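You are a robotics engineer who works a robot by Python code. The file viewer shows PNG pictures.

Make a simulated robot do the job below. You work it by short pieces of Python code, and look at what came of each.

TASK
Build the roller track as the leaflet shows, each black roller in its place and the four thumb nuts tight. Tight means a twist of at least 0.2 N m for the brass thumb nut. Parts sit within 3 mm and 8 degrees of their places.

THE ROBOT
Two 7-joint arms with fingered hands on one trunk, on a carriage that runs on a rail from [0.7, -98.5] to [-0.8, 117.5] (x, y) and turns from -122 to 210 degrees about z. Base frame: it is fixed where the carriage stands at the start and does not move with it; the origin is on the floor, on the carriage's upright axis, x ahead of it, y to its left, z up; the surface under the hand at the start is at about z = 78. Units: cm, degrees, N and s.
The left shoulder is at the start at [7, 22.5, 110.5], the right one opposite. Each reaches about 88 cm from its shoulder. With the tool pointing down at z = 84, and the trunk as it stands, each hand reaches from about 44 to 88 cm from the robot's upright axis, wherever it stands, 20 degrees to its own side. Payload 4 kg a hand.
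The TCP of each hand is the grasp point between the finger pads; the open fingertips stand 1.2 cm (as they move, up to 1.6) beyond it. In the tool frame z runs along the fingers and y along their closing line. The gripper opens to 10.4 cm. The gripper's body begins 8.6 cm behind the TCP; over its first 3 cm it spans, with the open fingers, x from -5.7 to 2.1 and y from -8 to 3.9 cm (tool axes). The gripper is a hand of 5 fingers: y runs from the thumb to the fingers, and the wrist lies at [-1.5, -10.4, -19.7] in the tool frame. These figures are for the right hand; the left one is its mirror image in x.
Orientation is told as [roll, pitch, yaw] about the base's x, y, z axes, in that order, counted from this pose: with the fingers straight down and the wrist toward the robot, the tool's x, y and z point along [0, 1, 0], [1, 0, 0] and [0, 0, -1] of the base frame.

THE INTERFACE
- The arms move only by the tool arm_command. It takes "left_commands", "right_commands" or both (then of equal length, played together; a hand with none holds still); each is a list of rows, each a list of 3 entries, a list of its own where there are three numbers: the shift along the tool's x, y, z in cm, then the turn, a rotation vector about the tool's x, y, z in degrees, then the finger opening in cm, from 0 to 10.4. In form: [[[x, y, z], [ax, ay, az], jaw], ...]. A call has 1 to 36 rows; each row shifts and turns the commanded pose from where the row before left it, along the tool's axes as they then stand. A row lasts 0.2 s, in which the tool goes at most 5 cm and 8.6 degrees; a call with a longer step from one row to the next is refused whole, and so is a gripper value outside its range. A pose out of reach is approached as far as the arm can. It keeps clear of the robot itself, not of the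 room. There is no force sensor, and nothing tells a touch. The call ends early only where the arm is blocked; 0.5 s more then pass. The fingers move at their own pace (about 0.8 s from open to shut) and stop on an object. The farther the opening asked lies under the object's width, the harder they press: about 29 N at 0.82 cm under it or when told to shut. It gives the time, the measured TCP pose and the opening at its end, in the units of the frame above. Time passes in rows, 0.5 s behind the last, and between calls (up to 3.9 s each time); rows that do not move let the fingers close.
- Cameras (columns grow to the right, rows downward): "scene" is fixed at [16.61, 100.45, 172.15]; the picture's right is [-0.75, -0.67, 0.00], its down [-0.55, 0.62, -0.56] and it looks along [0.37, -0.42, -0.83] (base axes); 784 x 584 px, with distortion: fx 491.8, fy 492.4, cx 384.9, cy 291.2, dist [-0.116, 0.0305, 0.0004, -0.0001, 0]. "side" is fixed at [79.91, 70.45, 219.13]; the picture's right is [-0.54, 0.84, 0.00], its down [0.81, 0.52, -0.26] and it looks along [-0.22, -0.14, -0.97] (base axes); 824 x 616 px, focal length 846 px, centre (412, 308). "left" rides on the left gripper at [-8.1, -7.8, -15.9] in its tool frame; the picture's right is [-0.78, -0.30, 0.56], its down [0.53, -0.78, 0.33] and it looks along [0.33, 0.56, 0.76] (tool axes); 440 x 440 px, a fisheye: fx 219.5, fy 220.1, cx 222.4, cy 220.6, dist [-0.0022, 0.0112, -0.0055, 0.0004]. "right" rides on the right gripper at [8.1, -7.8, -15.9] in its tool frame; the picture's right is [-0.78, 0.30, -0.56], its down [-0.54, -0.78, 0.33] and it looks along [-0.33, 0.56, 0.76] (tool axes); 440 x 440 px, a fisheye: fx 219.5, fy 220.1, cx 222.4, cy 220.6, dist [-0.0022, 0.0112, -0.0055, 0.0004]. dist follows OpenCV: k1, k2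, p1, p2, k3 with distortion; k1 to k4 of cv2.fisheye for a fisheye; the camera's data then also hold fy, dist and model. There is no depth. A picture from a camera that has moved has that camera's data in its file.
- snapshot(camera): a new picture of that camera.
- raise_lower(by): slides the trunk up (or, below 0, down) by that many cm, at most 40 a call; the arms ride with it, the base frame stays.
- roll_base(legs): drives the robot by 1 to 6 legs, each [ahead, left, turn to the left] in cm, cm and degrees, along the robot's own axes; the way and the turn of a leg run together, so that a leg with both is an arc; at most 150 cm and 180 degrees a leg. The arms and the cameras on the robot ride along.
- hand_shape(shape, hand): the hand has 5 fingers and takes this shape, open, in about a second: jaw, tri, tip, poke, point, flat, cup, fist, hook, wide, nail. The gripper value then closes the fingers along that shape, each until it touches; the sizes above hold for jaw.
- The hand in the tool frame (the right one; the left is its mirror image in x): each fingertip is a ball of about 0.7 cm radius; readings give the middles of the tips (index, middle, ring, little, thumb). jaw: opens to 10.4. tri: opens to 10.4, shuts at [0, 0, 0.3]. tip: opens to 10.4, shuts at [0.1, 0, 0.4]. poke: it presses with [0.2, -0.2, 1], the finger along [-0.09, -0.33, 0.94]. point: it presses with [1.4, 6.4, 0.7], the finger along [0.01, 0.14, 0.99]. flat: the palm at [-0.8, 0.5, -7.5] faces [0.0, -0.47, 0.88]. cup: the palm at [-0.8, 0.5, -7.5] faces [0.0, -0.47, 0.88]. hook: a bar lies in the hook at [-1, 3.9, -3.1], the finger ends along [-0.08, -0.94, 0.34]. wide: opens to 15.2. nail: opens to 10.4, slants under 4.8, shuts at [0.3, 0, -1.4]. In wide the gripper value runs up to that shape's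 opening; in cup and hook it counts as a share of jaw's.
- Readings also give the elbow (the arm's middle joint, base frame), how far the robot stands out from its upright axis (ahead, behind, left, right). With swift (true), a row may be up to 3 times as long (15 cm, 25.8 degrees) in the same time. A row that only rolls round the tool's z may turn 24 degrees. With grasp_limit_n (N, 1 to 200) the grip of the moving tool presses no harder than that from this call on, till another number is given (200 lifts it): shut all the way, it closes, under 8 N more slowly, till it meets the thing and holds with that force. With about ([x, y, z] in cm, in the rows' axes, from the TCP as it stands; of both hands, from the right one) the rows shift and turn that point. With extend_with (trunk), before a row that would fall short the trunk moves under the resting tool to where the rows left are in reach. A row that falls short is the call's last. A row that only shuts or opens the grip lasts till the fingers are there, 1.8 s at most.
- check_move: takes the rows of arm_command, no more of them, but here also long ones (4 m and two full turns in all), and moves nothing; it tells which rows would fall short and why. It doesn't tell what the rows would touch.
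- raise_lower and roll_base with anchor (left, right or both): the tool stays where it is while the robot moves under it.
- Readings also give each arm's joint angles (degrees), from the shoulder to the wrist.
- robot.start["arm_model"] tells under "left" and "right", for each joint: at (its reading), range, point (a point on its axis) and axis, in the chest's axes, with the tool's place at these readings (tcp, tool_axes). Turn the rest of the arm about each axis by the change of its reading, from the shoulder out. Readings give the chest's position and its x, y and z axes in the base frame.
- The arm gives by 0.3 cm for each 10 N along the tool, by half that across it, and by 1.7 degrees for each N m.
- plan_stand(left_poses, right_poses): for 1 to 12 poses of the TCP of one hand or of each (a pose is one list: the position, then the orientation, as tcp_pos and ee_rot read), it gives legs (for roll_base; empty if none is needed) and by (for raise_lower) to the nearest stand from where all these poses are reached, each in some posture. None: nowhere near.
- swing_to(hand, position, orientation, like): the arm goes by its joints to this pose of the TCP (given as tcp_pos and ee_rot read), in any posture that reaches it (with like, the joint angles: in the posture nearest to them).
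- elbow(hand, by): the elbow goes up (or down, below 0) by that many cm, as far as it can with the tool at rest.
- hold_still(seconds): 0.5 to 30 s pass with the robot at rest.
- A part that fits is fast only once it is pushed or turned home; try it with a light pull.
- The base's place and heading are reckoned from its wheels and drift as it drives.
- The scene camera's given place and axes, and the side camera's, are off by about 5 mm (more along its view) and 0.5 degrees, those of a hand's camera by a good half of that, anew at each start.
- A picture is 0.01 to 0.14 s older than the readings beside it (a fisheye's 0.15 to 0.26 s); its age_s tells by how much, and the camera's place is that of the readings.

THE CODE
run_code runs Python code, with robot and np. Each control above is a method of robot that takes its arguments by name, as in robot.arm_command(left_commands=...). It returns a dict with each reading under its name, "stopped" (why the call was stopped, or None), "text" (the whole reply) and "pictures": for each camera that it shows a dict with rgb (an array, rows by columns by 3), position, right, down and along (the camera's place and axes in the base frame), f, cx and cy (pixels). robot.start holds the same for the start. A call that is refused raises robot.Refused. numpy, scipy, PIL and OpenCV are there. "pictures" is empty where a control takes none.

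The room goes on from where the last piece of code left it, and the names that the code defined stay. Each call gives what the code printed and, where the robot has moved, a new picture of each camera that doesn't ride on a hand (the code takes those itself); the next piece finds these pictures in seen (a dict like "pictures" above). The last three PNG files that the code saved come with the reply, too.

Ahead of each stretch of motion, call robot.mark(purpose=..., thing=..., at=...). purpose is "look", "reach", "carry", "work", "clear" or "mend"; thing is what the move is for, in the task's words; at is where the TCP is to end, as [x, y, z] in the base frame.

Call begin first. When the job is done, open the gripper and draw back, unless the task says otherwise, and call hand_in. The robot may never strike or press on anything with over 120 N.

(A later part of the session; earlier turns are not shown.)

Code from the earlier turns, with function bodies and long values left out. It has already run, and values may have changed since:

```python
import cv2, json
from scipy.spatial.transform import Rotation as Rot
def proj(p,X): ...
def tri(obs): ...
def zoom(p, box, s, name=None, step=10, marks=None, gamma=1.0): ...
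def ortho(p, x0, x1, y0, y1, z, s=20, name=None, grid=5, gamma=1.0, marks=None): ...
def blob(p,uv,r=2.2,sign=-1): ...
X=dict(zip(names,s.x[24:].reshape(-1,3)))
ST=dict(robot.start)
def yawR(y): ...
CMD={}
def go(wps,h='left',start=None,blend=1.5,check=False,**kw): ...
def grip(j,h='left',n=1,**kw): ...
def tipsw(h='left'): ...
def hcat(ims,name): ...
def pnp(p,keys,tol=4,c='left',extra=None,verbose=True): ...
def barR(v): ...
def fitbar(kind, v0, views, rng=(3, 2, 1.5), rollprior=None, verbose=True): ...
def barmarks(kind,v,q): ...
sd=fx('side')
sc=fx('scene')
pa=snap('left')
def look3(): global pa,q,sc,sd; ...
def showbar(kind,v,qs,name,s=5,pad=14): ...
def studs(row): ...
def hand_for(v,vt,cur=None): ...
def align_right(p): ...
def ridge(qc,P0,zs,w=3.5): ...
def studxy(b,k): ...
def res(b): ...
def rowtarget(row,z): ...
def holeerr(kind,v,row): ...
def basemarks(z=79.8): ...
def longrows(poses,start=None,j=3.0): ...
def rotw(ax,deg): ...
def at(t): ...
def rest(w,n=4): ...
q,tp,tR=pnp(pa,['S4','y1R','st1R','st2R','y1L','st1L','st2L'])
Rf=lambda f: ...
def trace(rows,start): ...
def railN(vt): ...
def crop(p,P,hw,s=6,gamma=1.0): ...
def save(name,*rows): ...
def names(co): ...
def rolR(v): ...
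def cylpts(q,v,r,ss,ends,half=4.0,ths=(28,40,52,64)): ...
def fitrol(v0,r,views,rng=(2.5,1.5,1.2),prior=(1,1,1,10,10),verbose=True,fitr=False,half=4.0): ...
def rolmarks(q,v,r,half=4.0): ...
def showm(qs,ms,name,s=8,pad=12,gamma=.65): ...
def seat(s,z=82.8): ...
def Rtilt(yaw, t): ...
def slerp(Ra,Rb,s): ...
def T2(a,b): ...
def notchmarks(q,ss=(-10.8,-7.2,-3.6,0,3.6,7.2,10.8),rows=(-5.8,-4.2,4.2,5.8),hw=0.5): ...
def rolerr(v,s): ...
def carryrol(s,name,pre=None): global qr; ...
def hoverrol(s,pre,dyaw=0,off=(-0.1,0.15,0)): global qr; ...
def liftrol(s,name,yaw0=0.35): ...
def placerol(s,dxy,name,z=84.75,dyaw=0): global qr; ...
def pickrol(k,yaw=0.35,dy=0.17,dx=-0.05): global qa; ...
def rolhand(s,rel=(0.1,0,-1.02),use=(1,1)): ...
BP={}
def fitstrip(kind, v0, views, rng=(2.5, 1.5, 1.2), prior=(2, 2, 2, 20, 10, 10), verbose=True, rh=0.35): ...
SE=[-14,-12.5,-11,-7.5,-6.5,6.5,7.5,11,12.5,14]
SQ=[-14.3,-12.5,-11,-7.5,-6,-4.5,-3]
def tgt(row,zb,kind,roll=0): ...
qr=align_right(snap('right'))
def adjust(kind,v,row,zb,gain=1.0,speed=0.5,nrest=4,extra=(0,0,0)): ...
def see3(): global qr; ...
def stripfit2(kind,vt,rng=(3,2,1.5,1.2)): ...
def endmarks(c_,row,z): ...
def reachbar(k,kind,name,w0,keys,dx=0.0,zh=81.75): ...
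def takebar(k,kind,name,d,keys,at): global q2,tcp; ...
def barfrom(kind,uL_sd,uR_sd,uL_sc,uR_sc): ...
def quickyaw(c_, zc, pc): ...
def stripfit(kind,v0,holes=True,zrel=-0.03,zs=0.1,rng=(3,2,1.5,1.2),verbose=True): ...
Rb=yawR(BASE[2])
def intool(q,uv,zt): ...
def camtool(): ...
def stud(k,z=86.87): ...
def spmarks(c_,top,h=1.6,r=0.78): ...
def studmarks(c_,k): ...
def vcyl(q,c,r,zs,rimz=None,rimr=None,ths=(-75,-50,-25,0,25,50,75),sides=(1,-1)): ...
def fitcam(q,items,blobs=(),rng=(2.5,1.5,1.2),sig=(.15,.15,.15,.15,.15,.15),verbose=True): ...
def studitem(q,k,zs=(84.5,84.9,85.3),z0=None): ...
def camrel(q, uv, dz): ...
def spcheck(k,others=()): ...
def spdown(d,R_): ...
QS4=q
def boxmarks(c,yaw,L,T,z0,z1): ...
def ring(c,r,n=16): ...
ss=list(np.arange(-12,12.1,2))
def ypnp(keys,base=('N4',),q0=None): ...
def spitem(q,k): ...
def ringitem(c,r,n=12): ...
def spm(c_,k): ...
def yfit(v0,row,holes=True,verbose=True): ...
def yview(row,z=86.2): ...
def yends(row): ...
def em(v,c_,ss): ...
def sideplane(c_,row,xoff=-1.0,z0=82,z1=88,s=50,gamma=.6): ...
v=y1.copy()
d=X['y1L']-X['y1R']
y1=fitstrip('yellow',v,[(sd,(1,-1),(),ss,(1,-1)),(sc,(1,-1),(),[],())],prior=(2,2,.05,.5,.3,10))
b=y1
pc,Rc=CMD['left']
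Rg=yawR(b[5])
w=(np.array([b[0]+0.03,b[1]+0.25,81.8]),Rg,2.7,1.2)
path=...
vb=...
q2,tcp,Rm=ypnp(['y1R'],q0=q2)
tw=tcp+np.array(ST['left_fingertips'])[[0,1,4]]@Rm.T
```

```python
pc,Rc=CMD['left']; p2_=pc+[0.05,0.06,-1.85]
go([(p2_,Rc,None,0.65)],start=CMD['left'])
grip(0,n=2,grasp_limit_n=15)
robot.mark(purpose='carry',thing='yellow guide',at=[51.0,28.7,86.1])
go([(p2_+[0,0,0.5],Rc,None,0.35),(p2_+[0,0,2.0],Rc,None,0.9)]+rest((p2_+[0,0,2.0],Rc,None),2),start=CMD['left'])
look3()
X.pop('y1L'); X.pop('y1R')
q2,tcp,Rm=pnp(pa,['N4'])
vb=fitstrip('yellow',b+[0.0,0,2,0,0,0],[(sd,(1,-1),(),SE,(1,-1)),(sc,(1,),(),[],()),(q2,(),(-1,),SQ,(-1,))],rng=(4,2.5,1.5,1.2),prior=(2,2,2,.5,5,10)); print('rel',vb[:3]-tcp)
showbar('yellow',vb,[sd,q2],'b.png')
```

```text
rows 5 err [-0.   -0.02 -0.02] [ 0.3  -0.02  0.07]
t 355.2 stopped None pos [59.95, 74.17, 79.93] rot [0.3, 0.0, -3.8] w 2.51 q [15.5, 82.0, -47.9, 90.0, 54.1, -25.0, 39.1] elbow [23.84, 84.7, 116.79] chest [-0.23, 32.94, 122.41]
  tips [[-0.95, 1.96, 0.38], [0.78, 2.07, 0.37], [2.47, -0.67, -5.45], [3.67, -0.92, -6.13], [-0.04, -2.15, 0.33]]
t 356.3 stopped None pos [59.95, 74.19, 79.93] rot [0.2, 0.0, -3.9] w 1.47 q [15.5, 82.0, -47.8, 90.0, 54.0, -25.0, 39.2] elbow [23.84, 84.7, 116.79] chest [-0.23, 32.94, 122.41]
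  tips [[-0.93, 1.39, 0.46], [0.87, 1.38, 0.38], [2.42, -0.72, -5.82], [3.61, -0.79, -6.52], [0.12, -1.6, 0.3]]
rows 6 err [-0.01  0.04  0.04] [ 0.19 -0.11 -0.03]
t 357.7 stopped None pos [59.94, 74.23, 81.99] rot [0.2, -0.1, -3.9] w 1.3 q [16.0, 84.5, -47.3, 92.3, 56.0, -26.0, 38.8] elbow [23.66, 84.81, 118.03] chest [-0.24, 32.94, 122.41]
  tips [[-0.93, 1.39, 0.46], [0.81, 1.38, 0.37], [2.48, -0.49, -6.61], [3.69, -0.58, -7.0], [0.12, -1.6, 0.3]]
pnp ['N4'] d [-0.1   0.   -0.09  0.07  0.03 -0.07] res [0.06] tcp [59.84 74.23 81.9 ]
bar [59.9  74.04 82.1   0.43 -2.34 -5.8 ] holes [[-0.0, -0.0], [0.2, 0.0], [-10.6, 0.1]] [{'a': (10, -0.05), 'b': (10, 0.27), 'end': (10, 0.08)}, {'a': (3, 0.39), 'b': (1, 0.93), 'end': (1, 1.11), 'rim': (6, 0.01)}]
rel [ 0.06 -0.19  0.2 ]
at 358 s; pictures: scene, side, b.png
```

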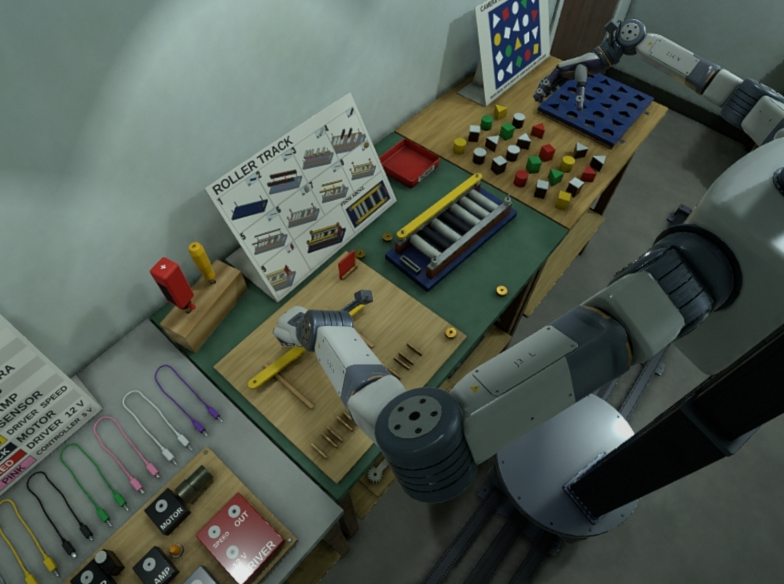

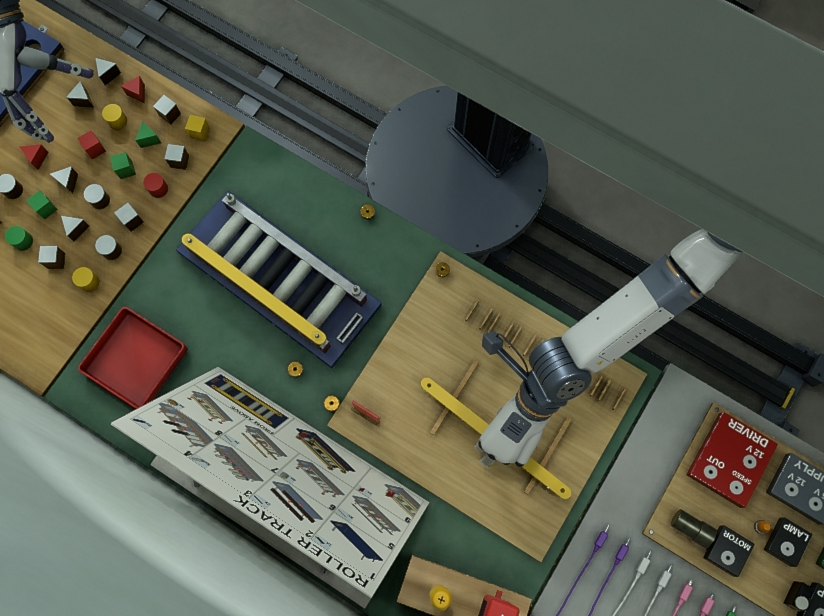

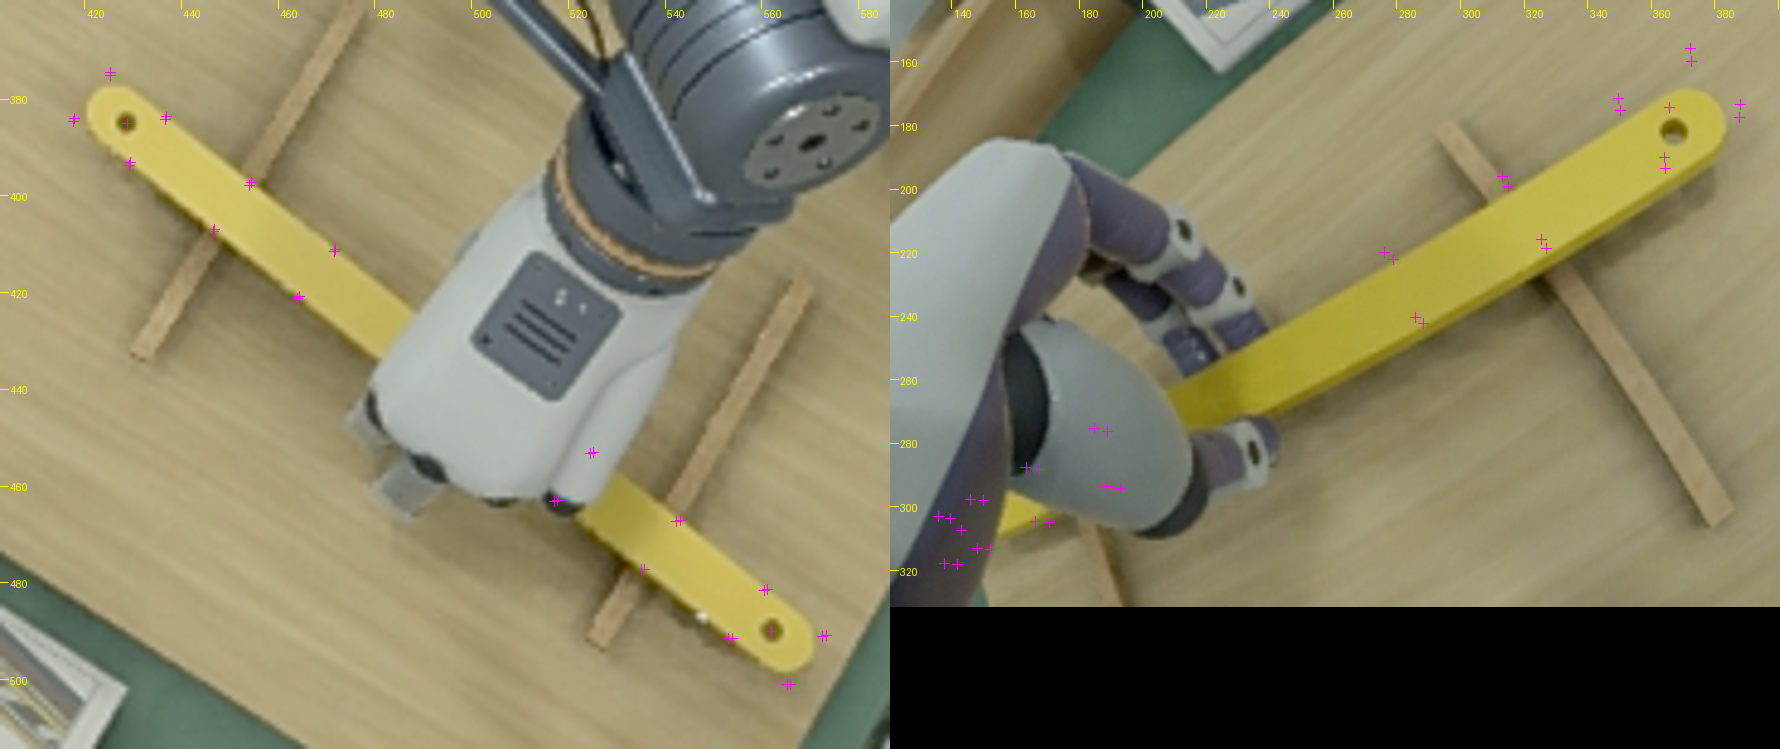

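```python
hR=tri([(sd,blob(sd,(428.6,384.7),2.6)),(q2,np.array([367.0,181.6]))]); hL=tri([(sd,blob(sd,(562.2,489.8),2.6)),(sc,blob(sc,(251.5,383.5),2.3))]); print(hR,hL)
c=(hR[0]+hL[0])/2; d=hL[0]-hR[0]
v0=[c[0],c[1],c[2],0,np.degrees(d[2]/27),np.degrees(np.arctan2(-d[0],d[1]))]
vb=fitstrip('yellow',v0,[(sd,(1,-1),(),SE,(1,-1)),(sc,(1,),(),[],()),(q2,(),(-1,),SQ,(-1,))],rng=(2.5,1.5,1.2),prior=(2,2,2,.5,5,10)); print('rel',vb[:3]-tcp)
showbar('yellow',vb,[sd,q2],'b.png')
```

```text
(array([58.41, 60.55, 81.62]), [array([0.1, 0.2]), array([ 0.5, -0.1])]) (array([61.37, 87.38, 82.29]), [array([0., 0.]), array([ 0., -0.])])
bar [59.85 74.01 81.8   0.08  0.87 -6.24] holes [[0.1, 0.1], [0.4, 0.3], [0.3, 0.9]] [{'a': (10, -0.02), 'b': (10, 0.31), 'end': (10, -0.26)}, {'a': (6, 0.61), 'b': (7, -0.18), 'end': (5, 0.28), 'rim': (12, -0.1)}]
rel [ 0.02 -0.22 -0.1 ]
at 358 s; pictures: b.png
```

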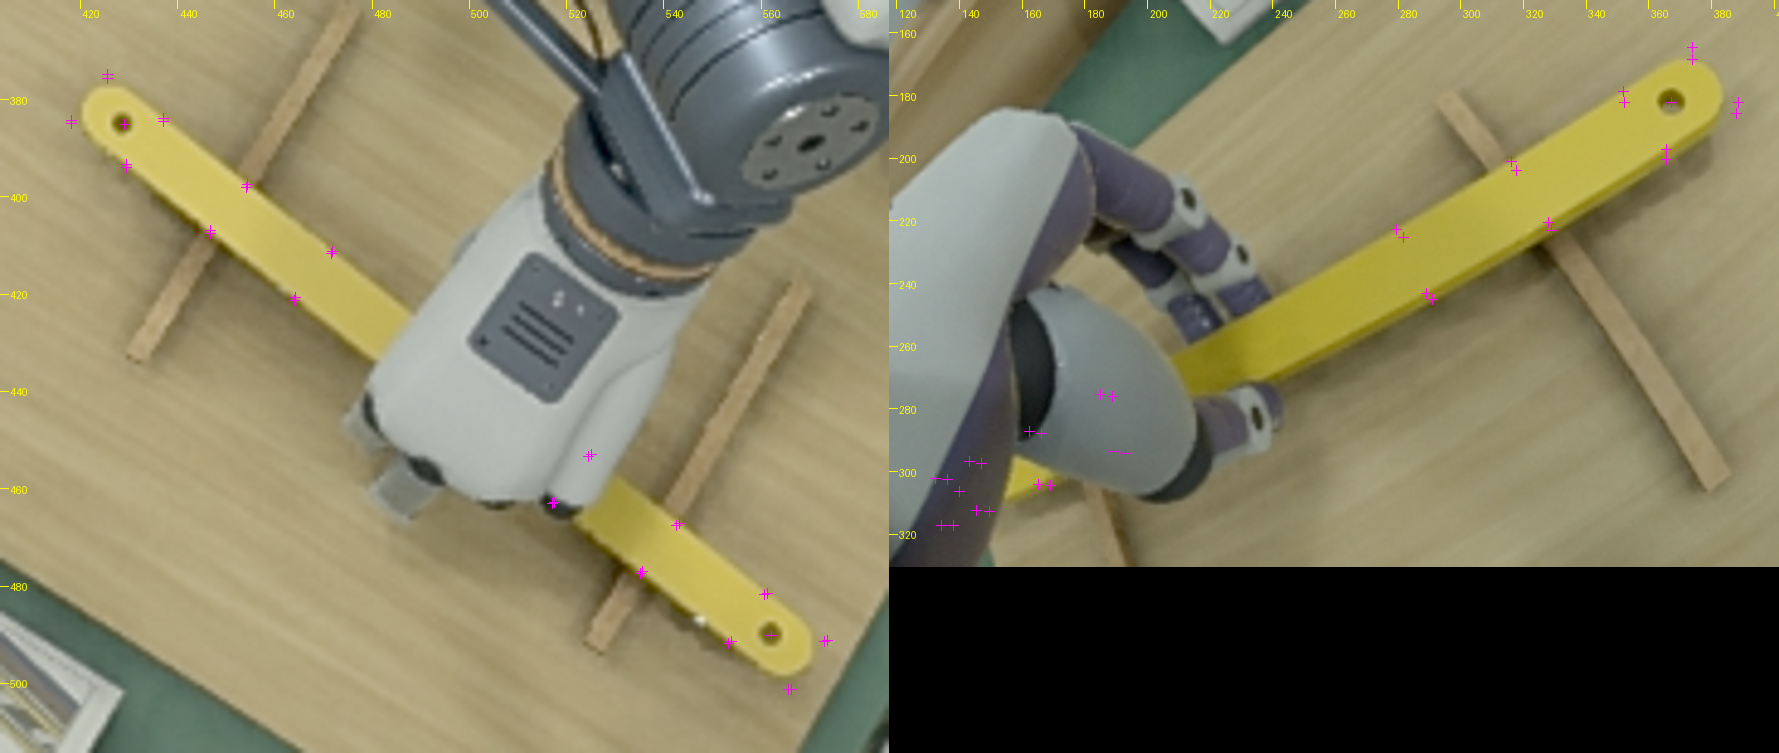

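```python
vb2=np.array([59.87,74.0,81.95,2.5,1.3,-6.27])
vt=tgt('N',87.85,'yellow',0); print(vt)
pt,Rt=hand_for(vb2,vt,(np.array([59.9,74.05,81.92]),Rm)); print(pt,Rot.from_matrix(Rt@Rb.T).as_rotvec(degrees=True))
pc,Rc=CMD['left']; w=(pt,Rt,None,1.0)
path=[(pc+[-.5,-1,3],Rc,None,1.8),(np.array([56.5,62,90.5]),slerp(Rc,Rt,.5),None,3.5),(np.array([52.0,36,90.8]),Rt,None,4.0),(pt+[0,1,1.6],Rt,None,2.5),w]+rest(w,8)
go(path,start=CMD['left'],blend=3)
see3()
showbar('yellow',vt,[sd,sc,q],'a.png')
vb=yfit(vt,'N')
```

```text
[51.05 28.69 88.45  0.    0.   -4.38]
[51.08 28.74 88.42] [-1.27 -2.44  2.27]
rows 22 err [ 0.07 -0.07  0.02] [-0.17  0.02  0.18]
t 362.2 stopped None pos [51.15, 28.67, 88.44] rot [-1.3, -2.5, -1.9] w 1.31 q [39.6, 28.0, -60.7, 116.2, 10.7, -98.2, 74.5] elbow [35.79, 61.58, 99.43] chest [-0.23, 32.95, 122.35]
  tips [[-0.93, 1.39, 0.46], [0.81, 1.38, 0.37], [2.48, -0.36, -6.62], [3.69, -0.58, -7.0], [-0.04, -1.59, 0.34]]
right shift [[-0.3400000035762787, -0.019999999552965164], [-0.5799999833106995, -0.009999999776482582], [-0.6600000262260437, 0.07000000029802322]]
bar [51.11 28.41 88.55  0.07  0.71 -2.95] holes [[0.0, -0.5], [0.5, 0.1]] [{'a': (11, -0.13), 'b': (11, 0.31), 'end': (10, -0.29)}, {'a': (7, -0.27), 'b': (7, 0.32), 'end': (4, -0.62)}, {'a': (3, 0.69), 'b': (7, 0.34), 'end': (5, 0.15), 'rim': (12, 0.11)}]
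{'L': array([-0.28, -0.25, 88.12]), 'R': array([ 0.4 , -0.29, 87.78])} [-0.04 -0.26  0.11]
at 362 s; pictures: scene, side, a.png
```

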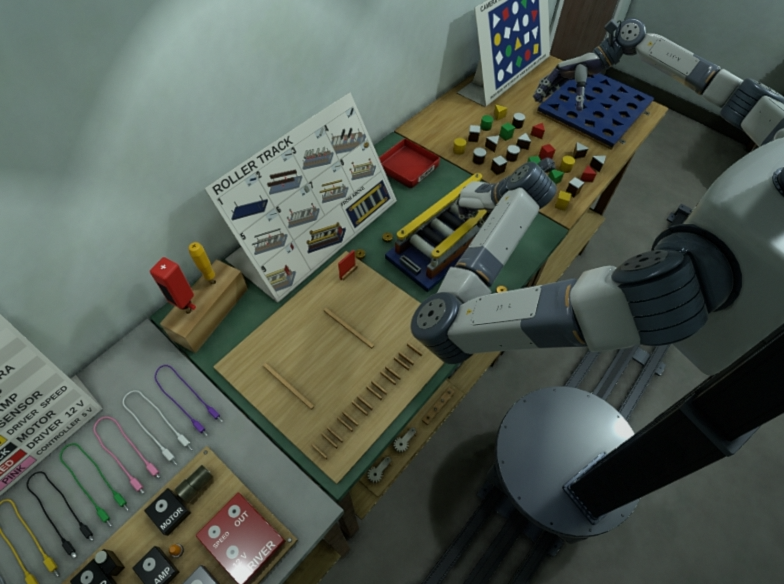

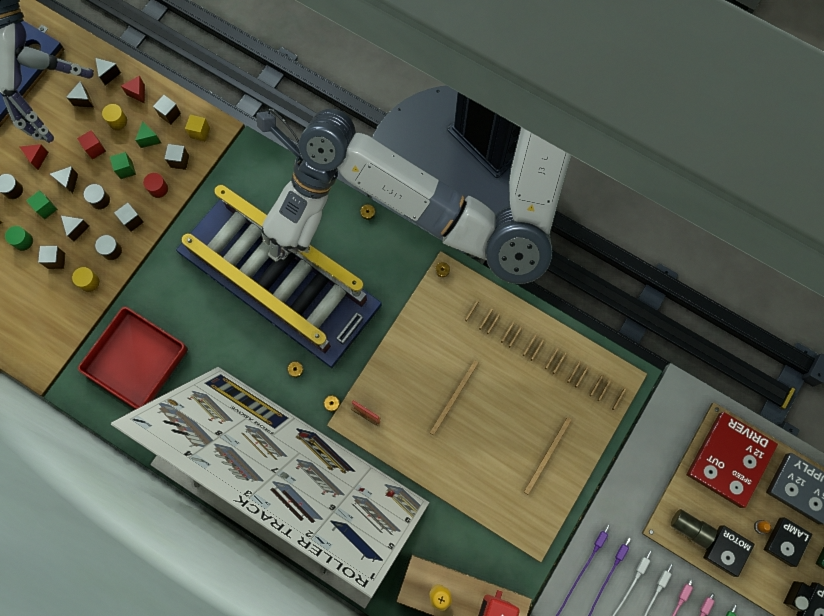

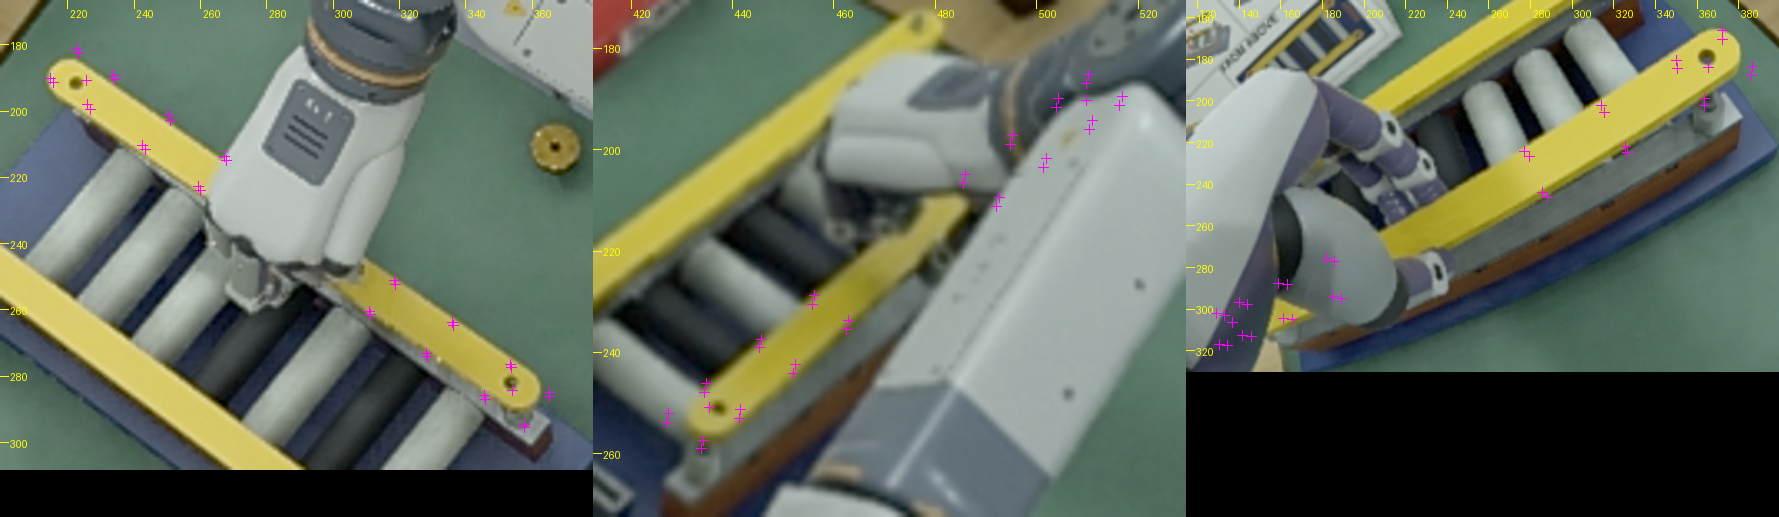

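```python
def yholes(v,row):
    R_=barR(v); PL=v[:3]+R_@[0,13.5,0]; PR=v[:3]-R_@[0,13.5,0]
    bl=lambda c_,P,r: blob(c_,blob(c_,proj(c_,P),r+.8),r)
    hL=tri([(sd,bl(sd,PL,2.7)),(sc,bl(sc,PL,2.3))]); hR=tri([(sd,bl(sd,PR,2.7)),(q,bl(q,PR,5.2))])
    print('L',hL[0]-stud(row+'L',0),hL[1],'R',hR[0]-stud(row+'R',0),hR[1],np.linalg.norm(hL[0]-hR[0]),bl(q,PR,5.2)); return hL[0],hR[0]
hL,hR=yholes(vb,'N')
c=(hL+hR)/2; d=hL-hR
v=np.array([c[0],c[1],c[2],0,np.degrees(d[2]/27),np.degrees(np.arctan2(-d[0],d[1]))]); print(v)
v=(v+vb)/2; v[3]=0; v[4]*=0.6; v[0]+=0.02
vt=tgt('N',87.35,'yellow',0)
pt,Rt=hand_for(v,vt,CMD['left']); w=(pt,Rt,None,0.3); go([w]+rest(w,8),start=CMD['left'])
see3(); vb=yfit(vt,'N'); hL,hR=yholes(vb,'N'); yview('N',87.6)
```

```text
L [-0.28 -0.31 88.34] [array([-0., -0.]), array([-0.,  0.])] R [ 0.43 -0.33 88.37] [array([0.2, 0.2]), array([ 0.3, -0.4])] 26.976155316352312 [364.79 178.87]
[51.12 28.36 88.36  0.   -0.05 -2.87]
rows 6 err [0.11 0.01 0.06] [ 0.23 -0.01  0.06]
t 363.5 stopped None pos [51.11, 29.05, 87.98] rot [-1.1, -2.5, -3.5] w 1.31 q [39.0, 29.2, -60.8, 116.6, 10.9, -96.3, 73.5] elbow [35.31, 62.56, 99.35] chest [-0.23, 32.94, 122.35]
  tips [[-0.93, 1.39, 0.46], [0.81, 1.38, 0.37], [2.48, -0.36, -6.62], [3.69, -0.58, -7.0], [-0.04, -1.59, 0.34]]
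right shift [[-0.3700000047683716, -0.029999999329447746], [-0.5799999833106995, -0.05000000074505806], [-0.6600000262260437, 0.07000000029802322]]
bar [51.01 28.76 88.08  0.04  0.19 -4.44] holes [[0.2, 0.0], [0.3, -0.0]] [{'a': (11, -0.05), 'b': (11, 0.49), 'end': (8, -0.15)}, {'a': (7, -0.49), 'b': (7, 0.13), 'end': (2, -0.55)}, {'a': (7, 0.62), 'b': (7, -0.2), 'end': (5, 0.21), 'rim': (12, 0.14)}]
{'L': array([-0.02,  0.07, 87.53]), 'R': array([-0.05,  0.07, 87.44])} [-0.1  -0.29  0.1 ]
L [-0.04  0.   87.93] [array([0. , 0.1]), array([ 0., -0.])] R [-0.02  0.05 88.02] [array([0.1, 0.1]), array([ 0.2, -0.2])] 26.95017347702016 [364.8  178.92]
at 364 s; pictures: scene, side, a.png
```

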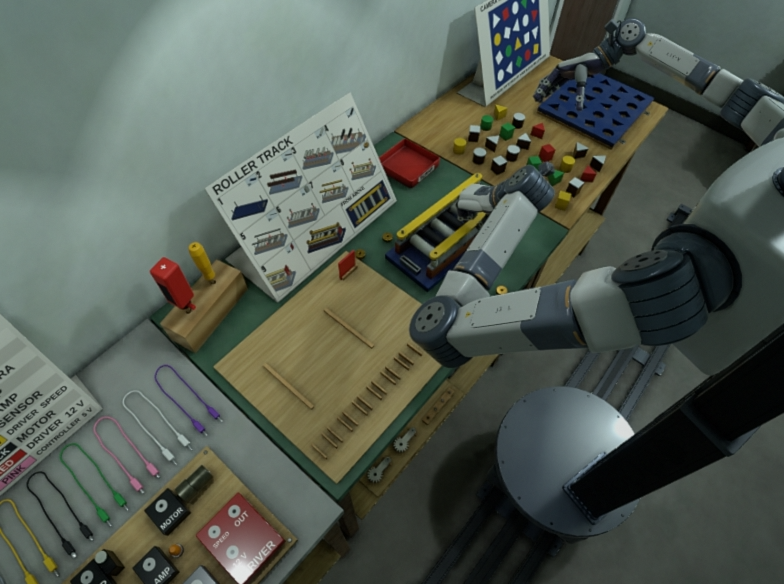

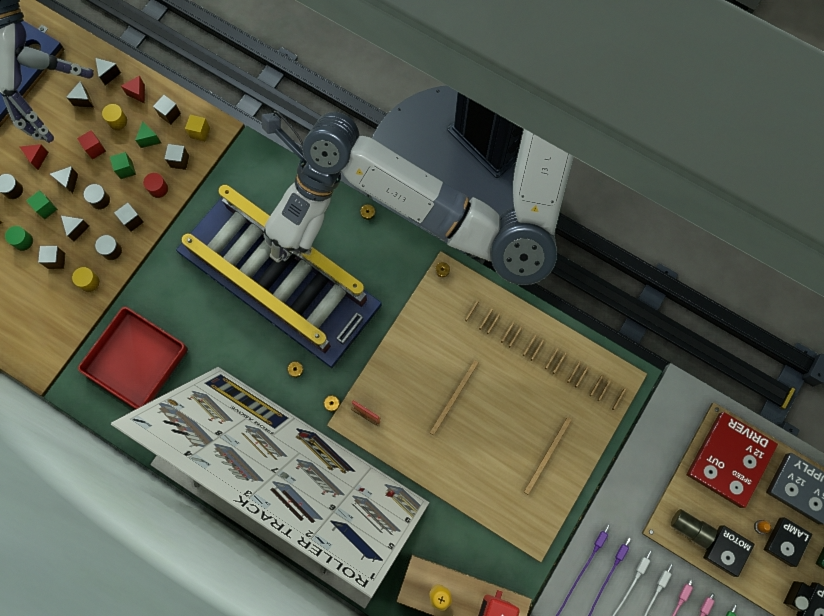

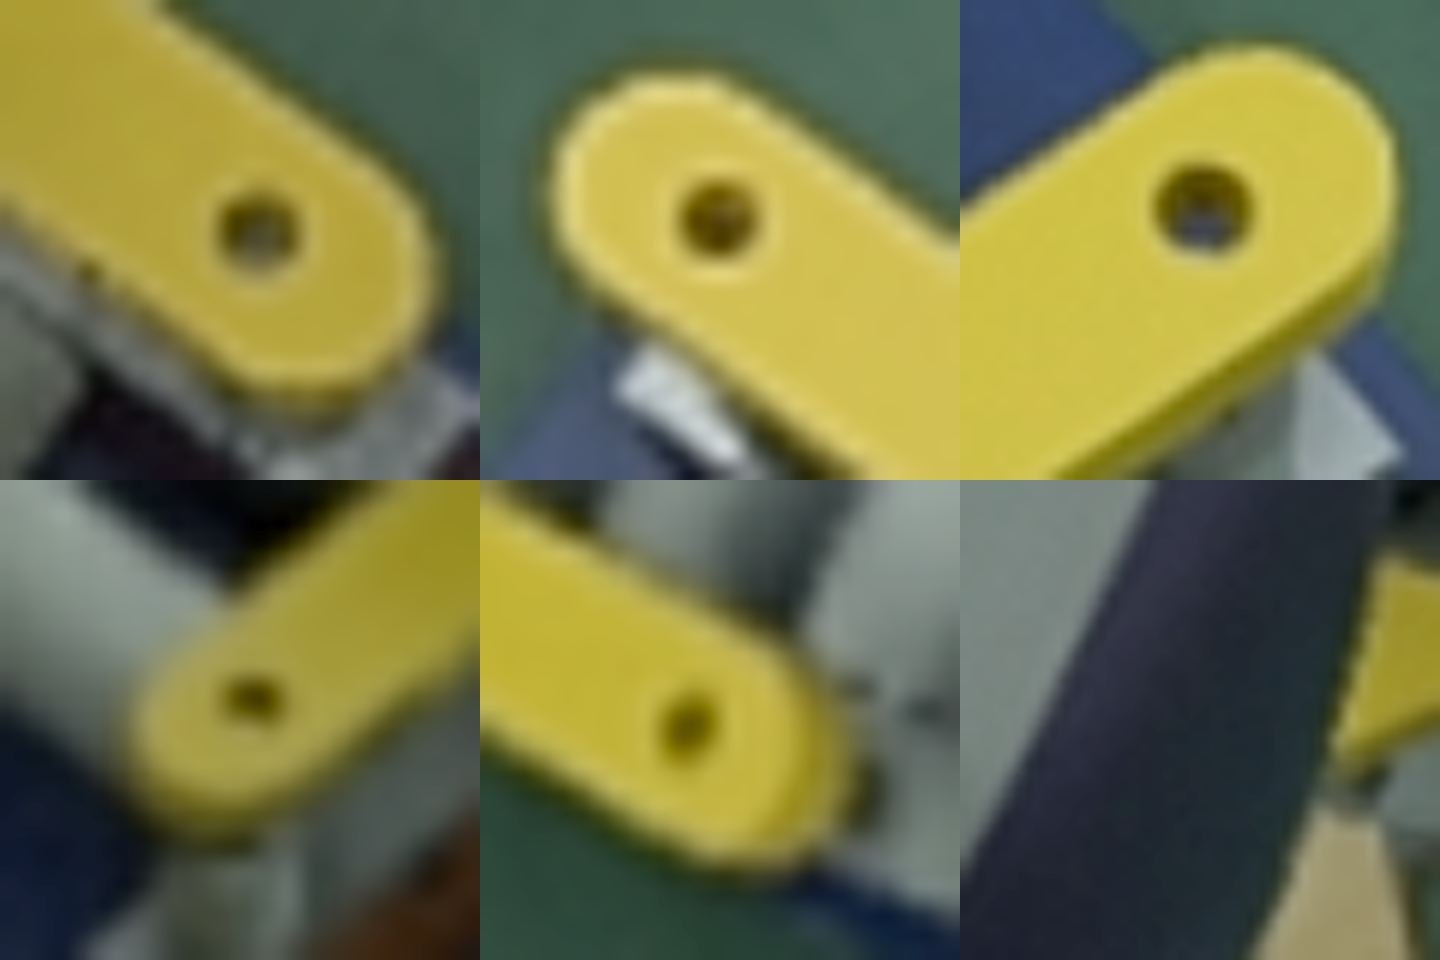

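```python
pc,Rc=CMD['left']; w=(pc+[0,-0.05,-1.25],Rc,None,0.25); go([(pc+[0,-.05,-.35],Rc,None,.25),w]+rest(w,3),start=CMD['left'],blend=.1)
see3(); vb=yfit(tgt('N',86.15,'yellow'),'N',holes=False); print(blob(q,(364.8,179),5)); yview('N',86.7)
```

```text
rows 7 err [ 0.07  0.03 -0.02] [0.23 0.09 0.06]
t 365.0 stopped None pos [51.07, 29.02, 86.65] rot [-1.1, -2.4, -3.5] w 1.36 q [38.0, 29.1, -61.5, 115.4, 9.7, -94.6, 73.9] elbow [35.03, 62.17, 99.06] chest [-0.22, 32.94, 122.35]
  tips [[-0.77, 1.33, 0.4], [0.88, 1.35, 0.38], [2.48, -0.36, -6.62], [3.69, -0.58, -7.0], [-0.04, -1.59, 0.34]]
right shift [[-0.3100000023841858, -0.05000000074505806], [-0.550000011920929, -0.05999999865889549], [-0.6399999856948853, 0.05000000074505806]]
bar [50.98 28.65 86.85  0.02  0.99 -4.53] holes [] [{'a': (11, -0.15), 'b': (11, 0.33), 'end': (10, 0.06)}, {'a': (7, -0.1), 'b': (7, 0.43), 'end': (5, -0.08)}, {'a': (6, 0.14), 'b': (4, -0.14), 'end': (1, 0.1)}]
{'L': array([-0.03, -0.03, 86.48]), 'R': array([-0.1 , -0.02, 86.02])} [-0.09 -0.37  0.2 ]
[364.27 180.57]
at 365 s; pictures: scene, side, a.png
```

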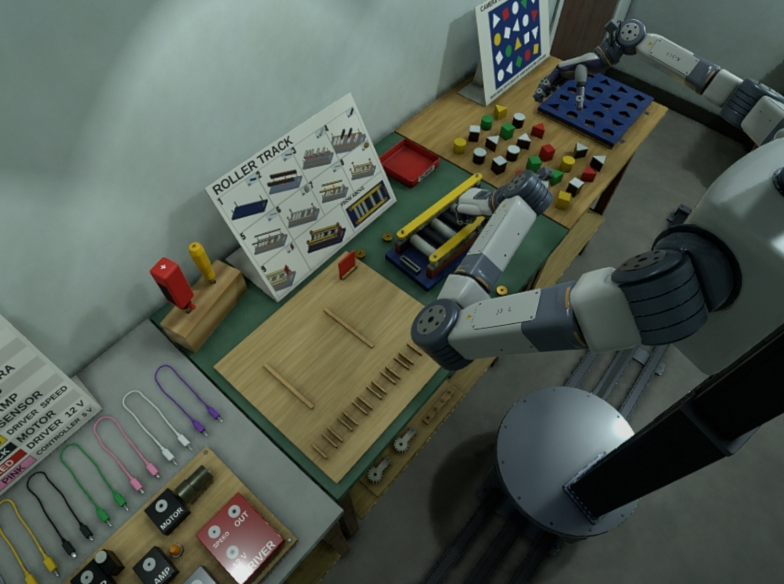

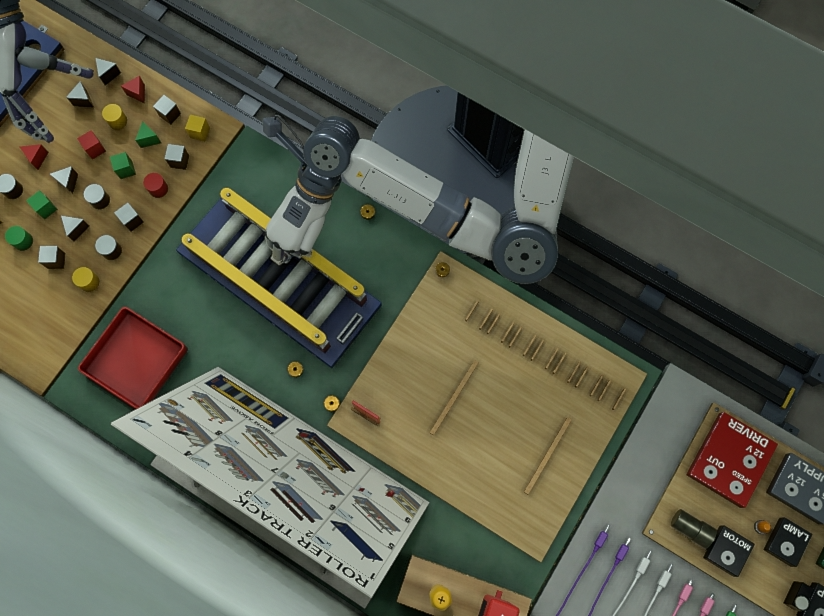

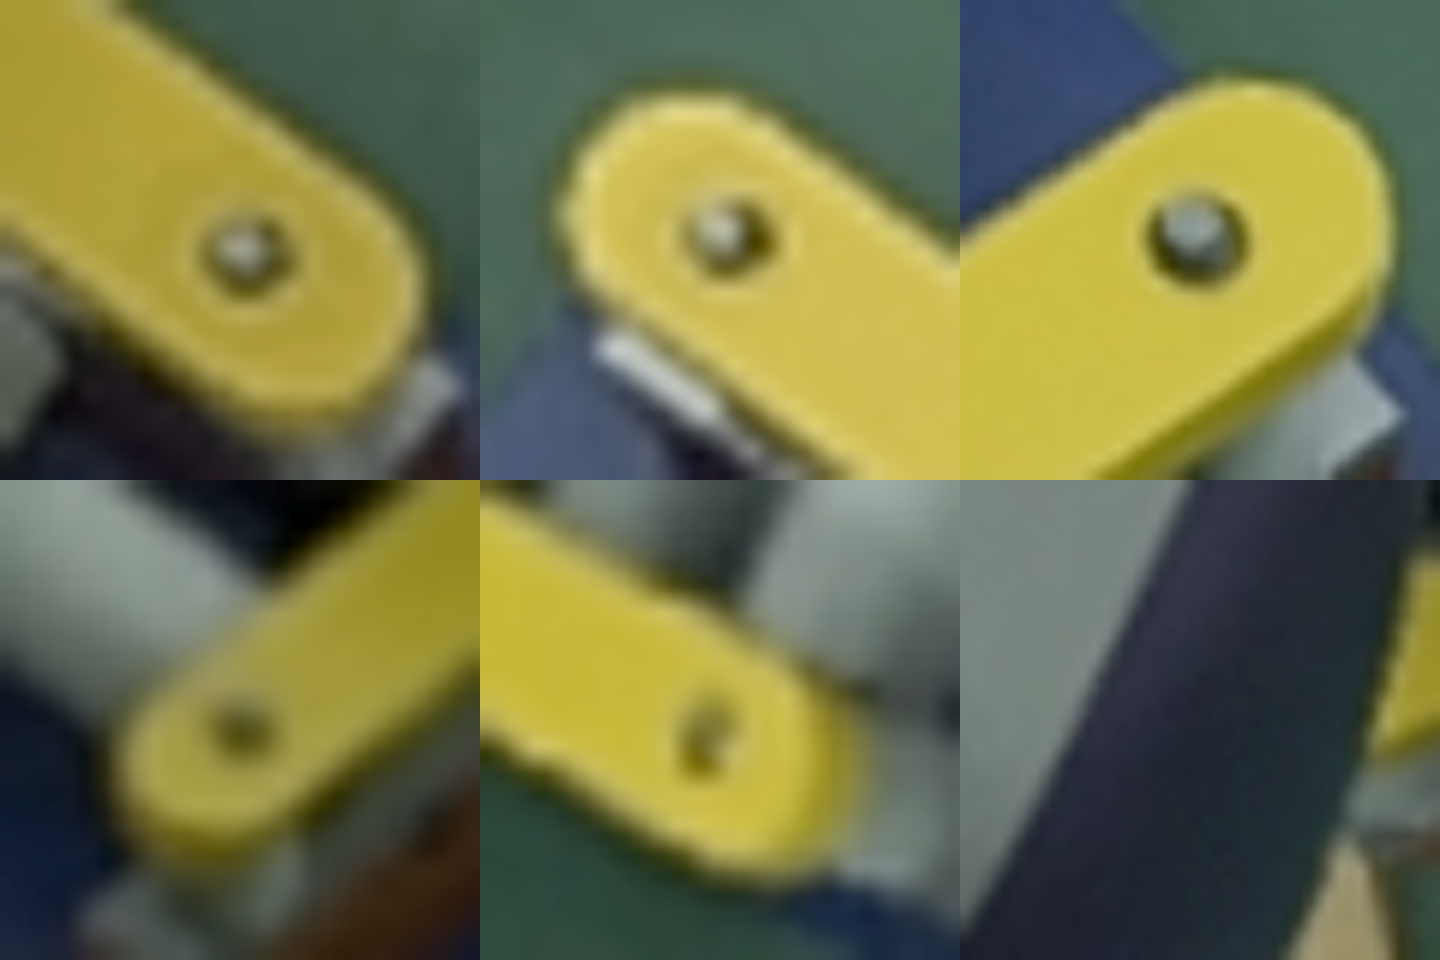

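```python
pc,Rc=CMD['left']; c0=pc+[0.02,0.0,0]
wp=[(c0+[0,0,-.15],Rc,None,.12)]+[(c0+[0.05*np.cos(a),0.05*np.sin(a),-z],Rc,None,.12) for a,z in zip(np.radians([0,120,240,360]),[.3,.38,.46,.54])]
w=(c0+[0,0,-.72],Rc,None,.15)
go(wp+[w]+rest(w,3),start=CMD['left'],blend=0)
see3(); vb=yfit(tgt('N',85.5,'yellow'),'N',holes=False); yview('N'); yends('N')
save('b.png',sideplane(q,'N'),sideplane(q,'F'))
```

```text
rows 8 err [ 0.14 -0.04  0.14] [0.13 0.   0.15]
t 366.7 stopped None pos [51.16, 28.95, 86.09] rot [-1.2, -2.5, -3.4] w 1.37 q [37.5, 29.2, -61.6, 114.8, 9.2, -93.8, 74.0] elbow [34.77, 62.45, 98.83] chest [-0.28, 32.95, 122.36]
  tips [[-0.77, 1.33, 0.4], [0.88, 1.35, 0.38], [2.48, -0.36, -6.62], [3.69, -0.58, -7.0], [-0.04, -1.59, 0.34]]
right shift [[-0.3400000035762787, 0.0], [-0.5, -0.07000000029802322], [-0.5799999833106995, -0.0]]
bar [51.04 28.7  86.35  0.    0.81 -4.42] holes [] [{'a': (11, -0.1), 'b': (9, 0.13), 'end': (10, 0.01)}, {'a': (7, -0.32), 'b': (7, 0.16), 'end': (4, -0.12)}, {'a': (5, 0.71), 'b': (7, -0.15), 'end': (5, 0.17)}]
{'L': array([ 0.  ,  0.02, 85.94]), 'R': array([-0.01,  0.02, 85.56])} [-0.12 -0.25  0.26]
85.5 [-0.61 -1.13]
85.8 [-0.1 -0.6]
at 367 s; pictures: scene, side, a.png, b.png
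```

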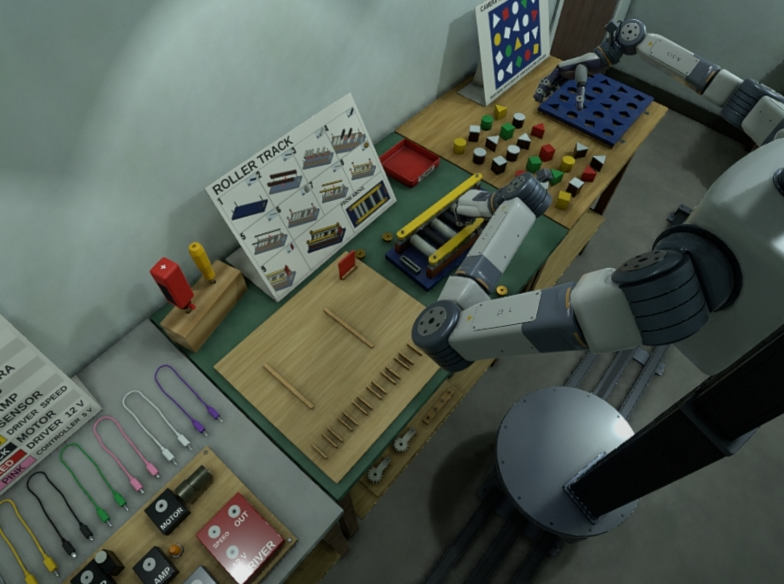

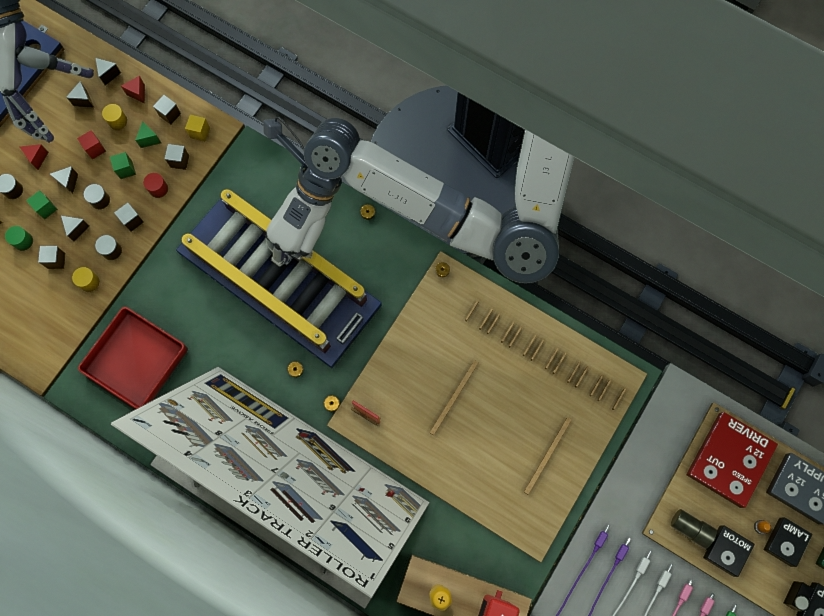

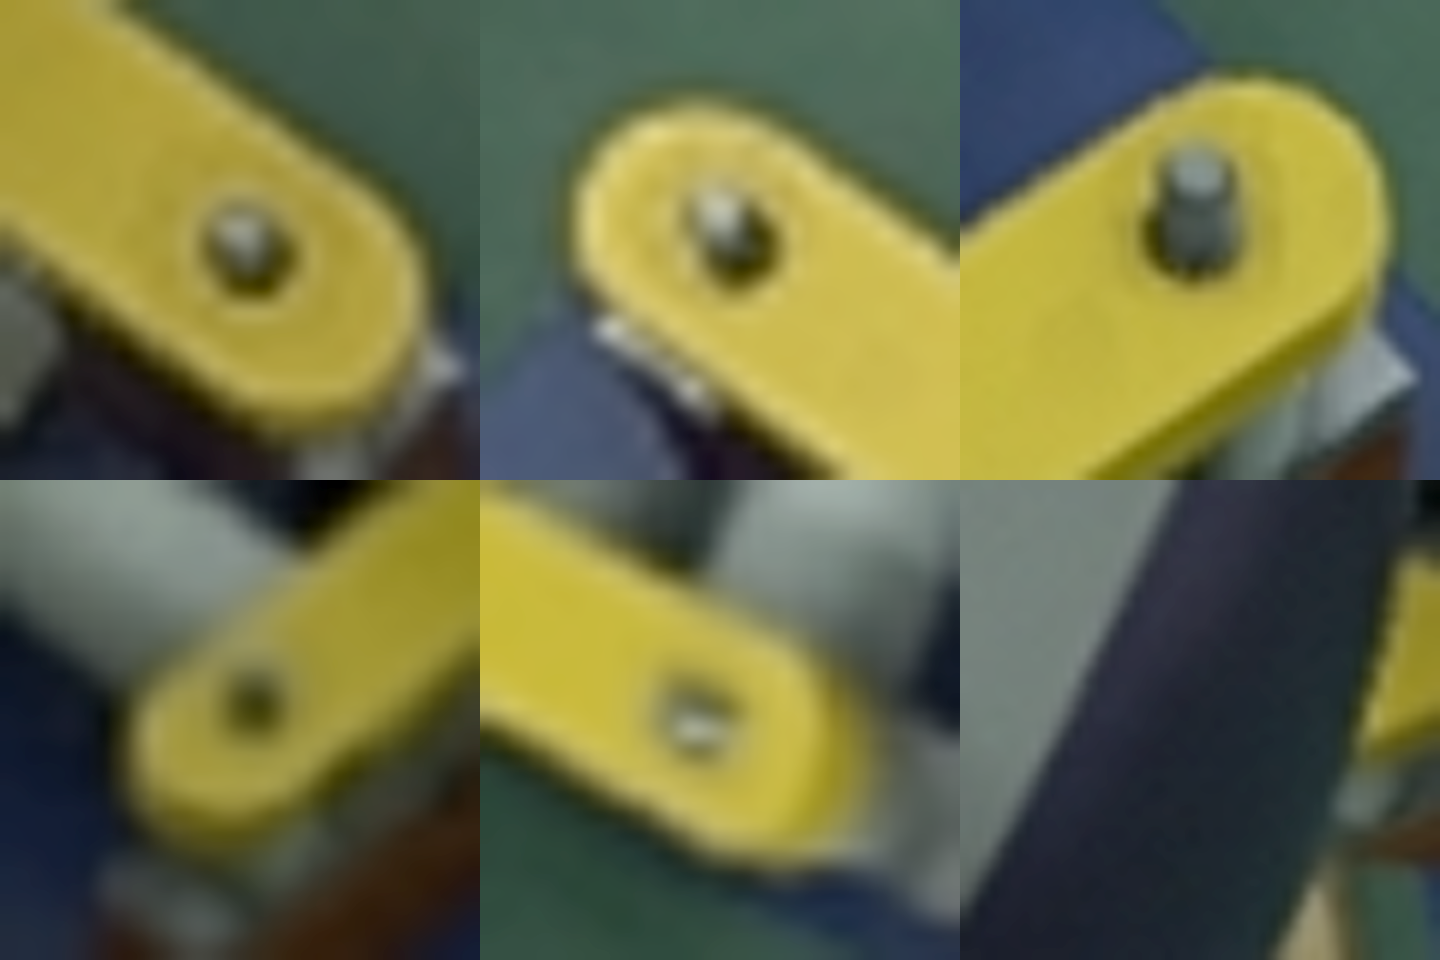

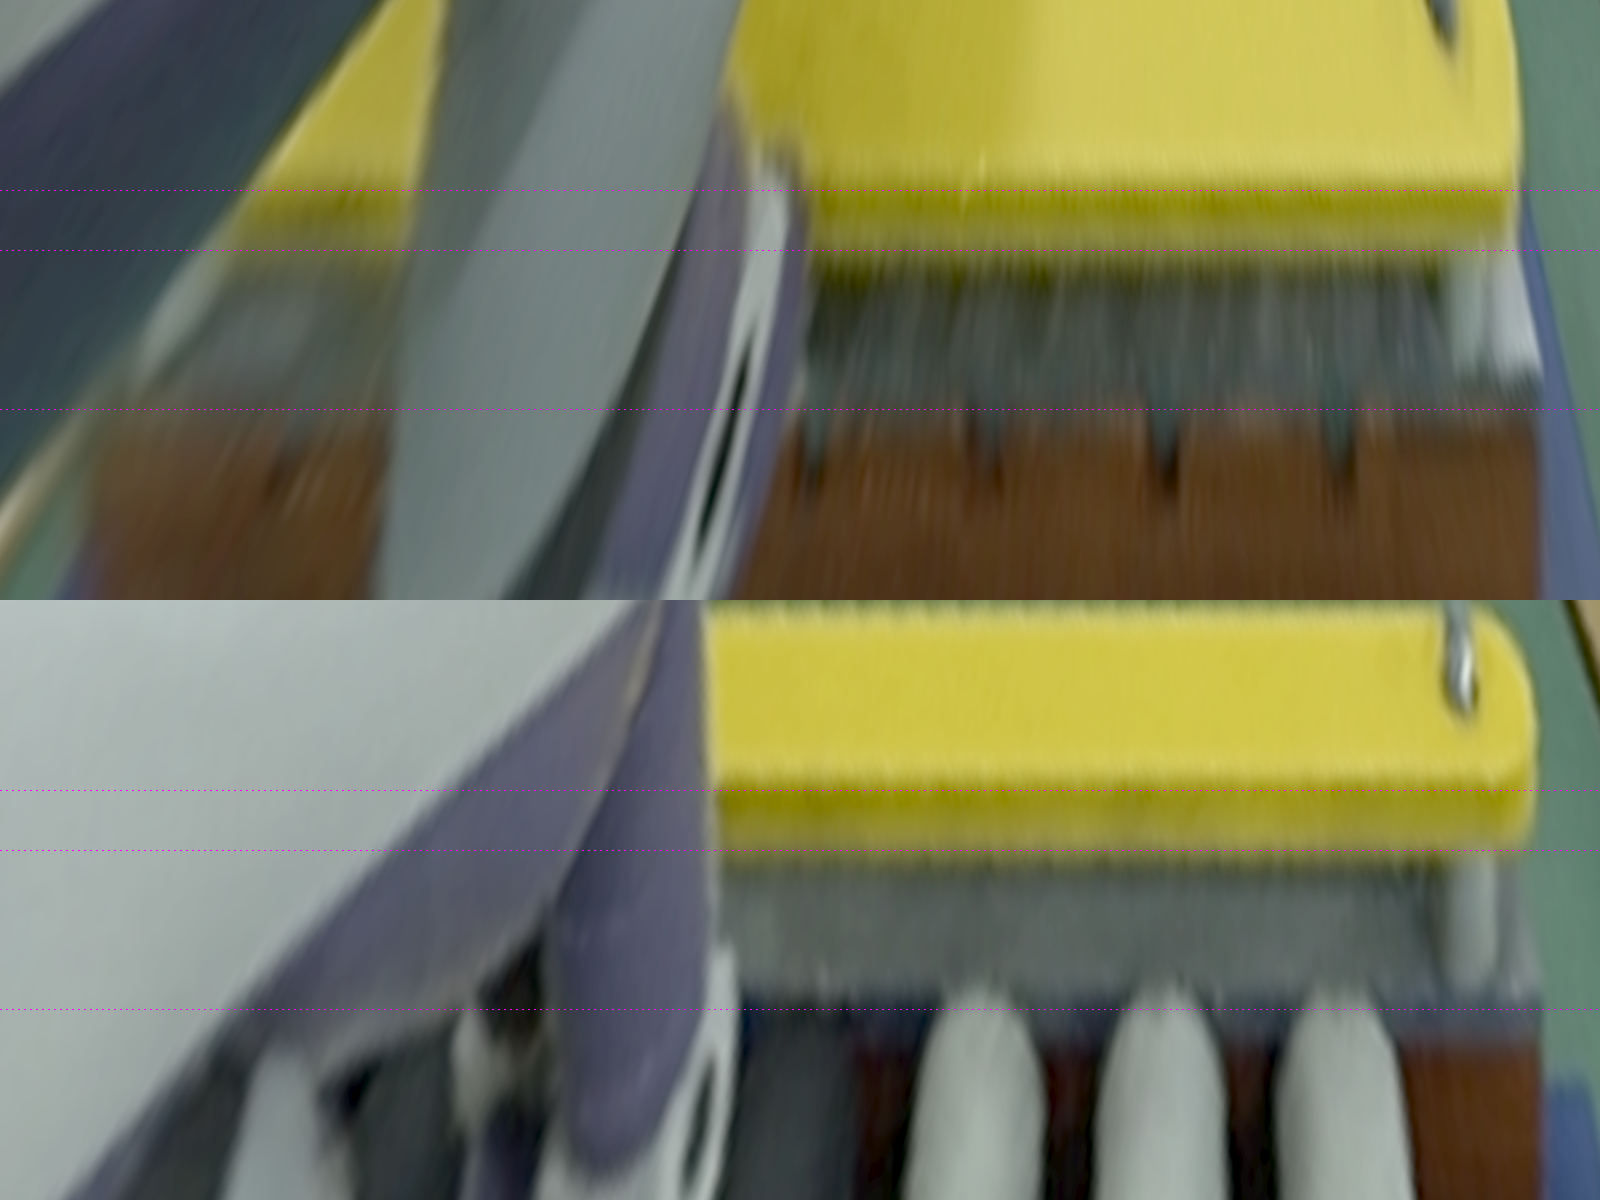

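```python
ortho(sd,56,80,30,60,78.3,s=45,name='a.png',gamma=.8,marks=[X['N3'],X['N4']],grid=2)
im1=zoom(sd,(100,410,140,440),12,step=10); im2=zoom(sc,(335,85,370,115),12,step=10); im3=zoom(sd,(200,355,240,385),12,step=10); im4=zoom(sc,(380,185,410,215),12,step=10)
hcat([im1,im2,im3,im4],'b.png')
save('c.png',[crop(QS4,X['N2'],20,14,.7),crop(QS4,X['N1'],20,14,.7),crop(q,X['N3'],20,14,.7)])
```

```text
at 367 s; pictures: a.png, b.png, c.png
```

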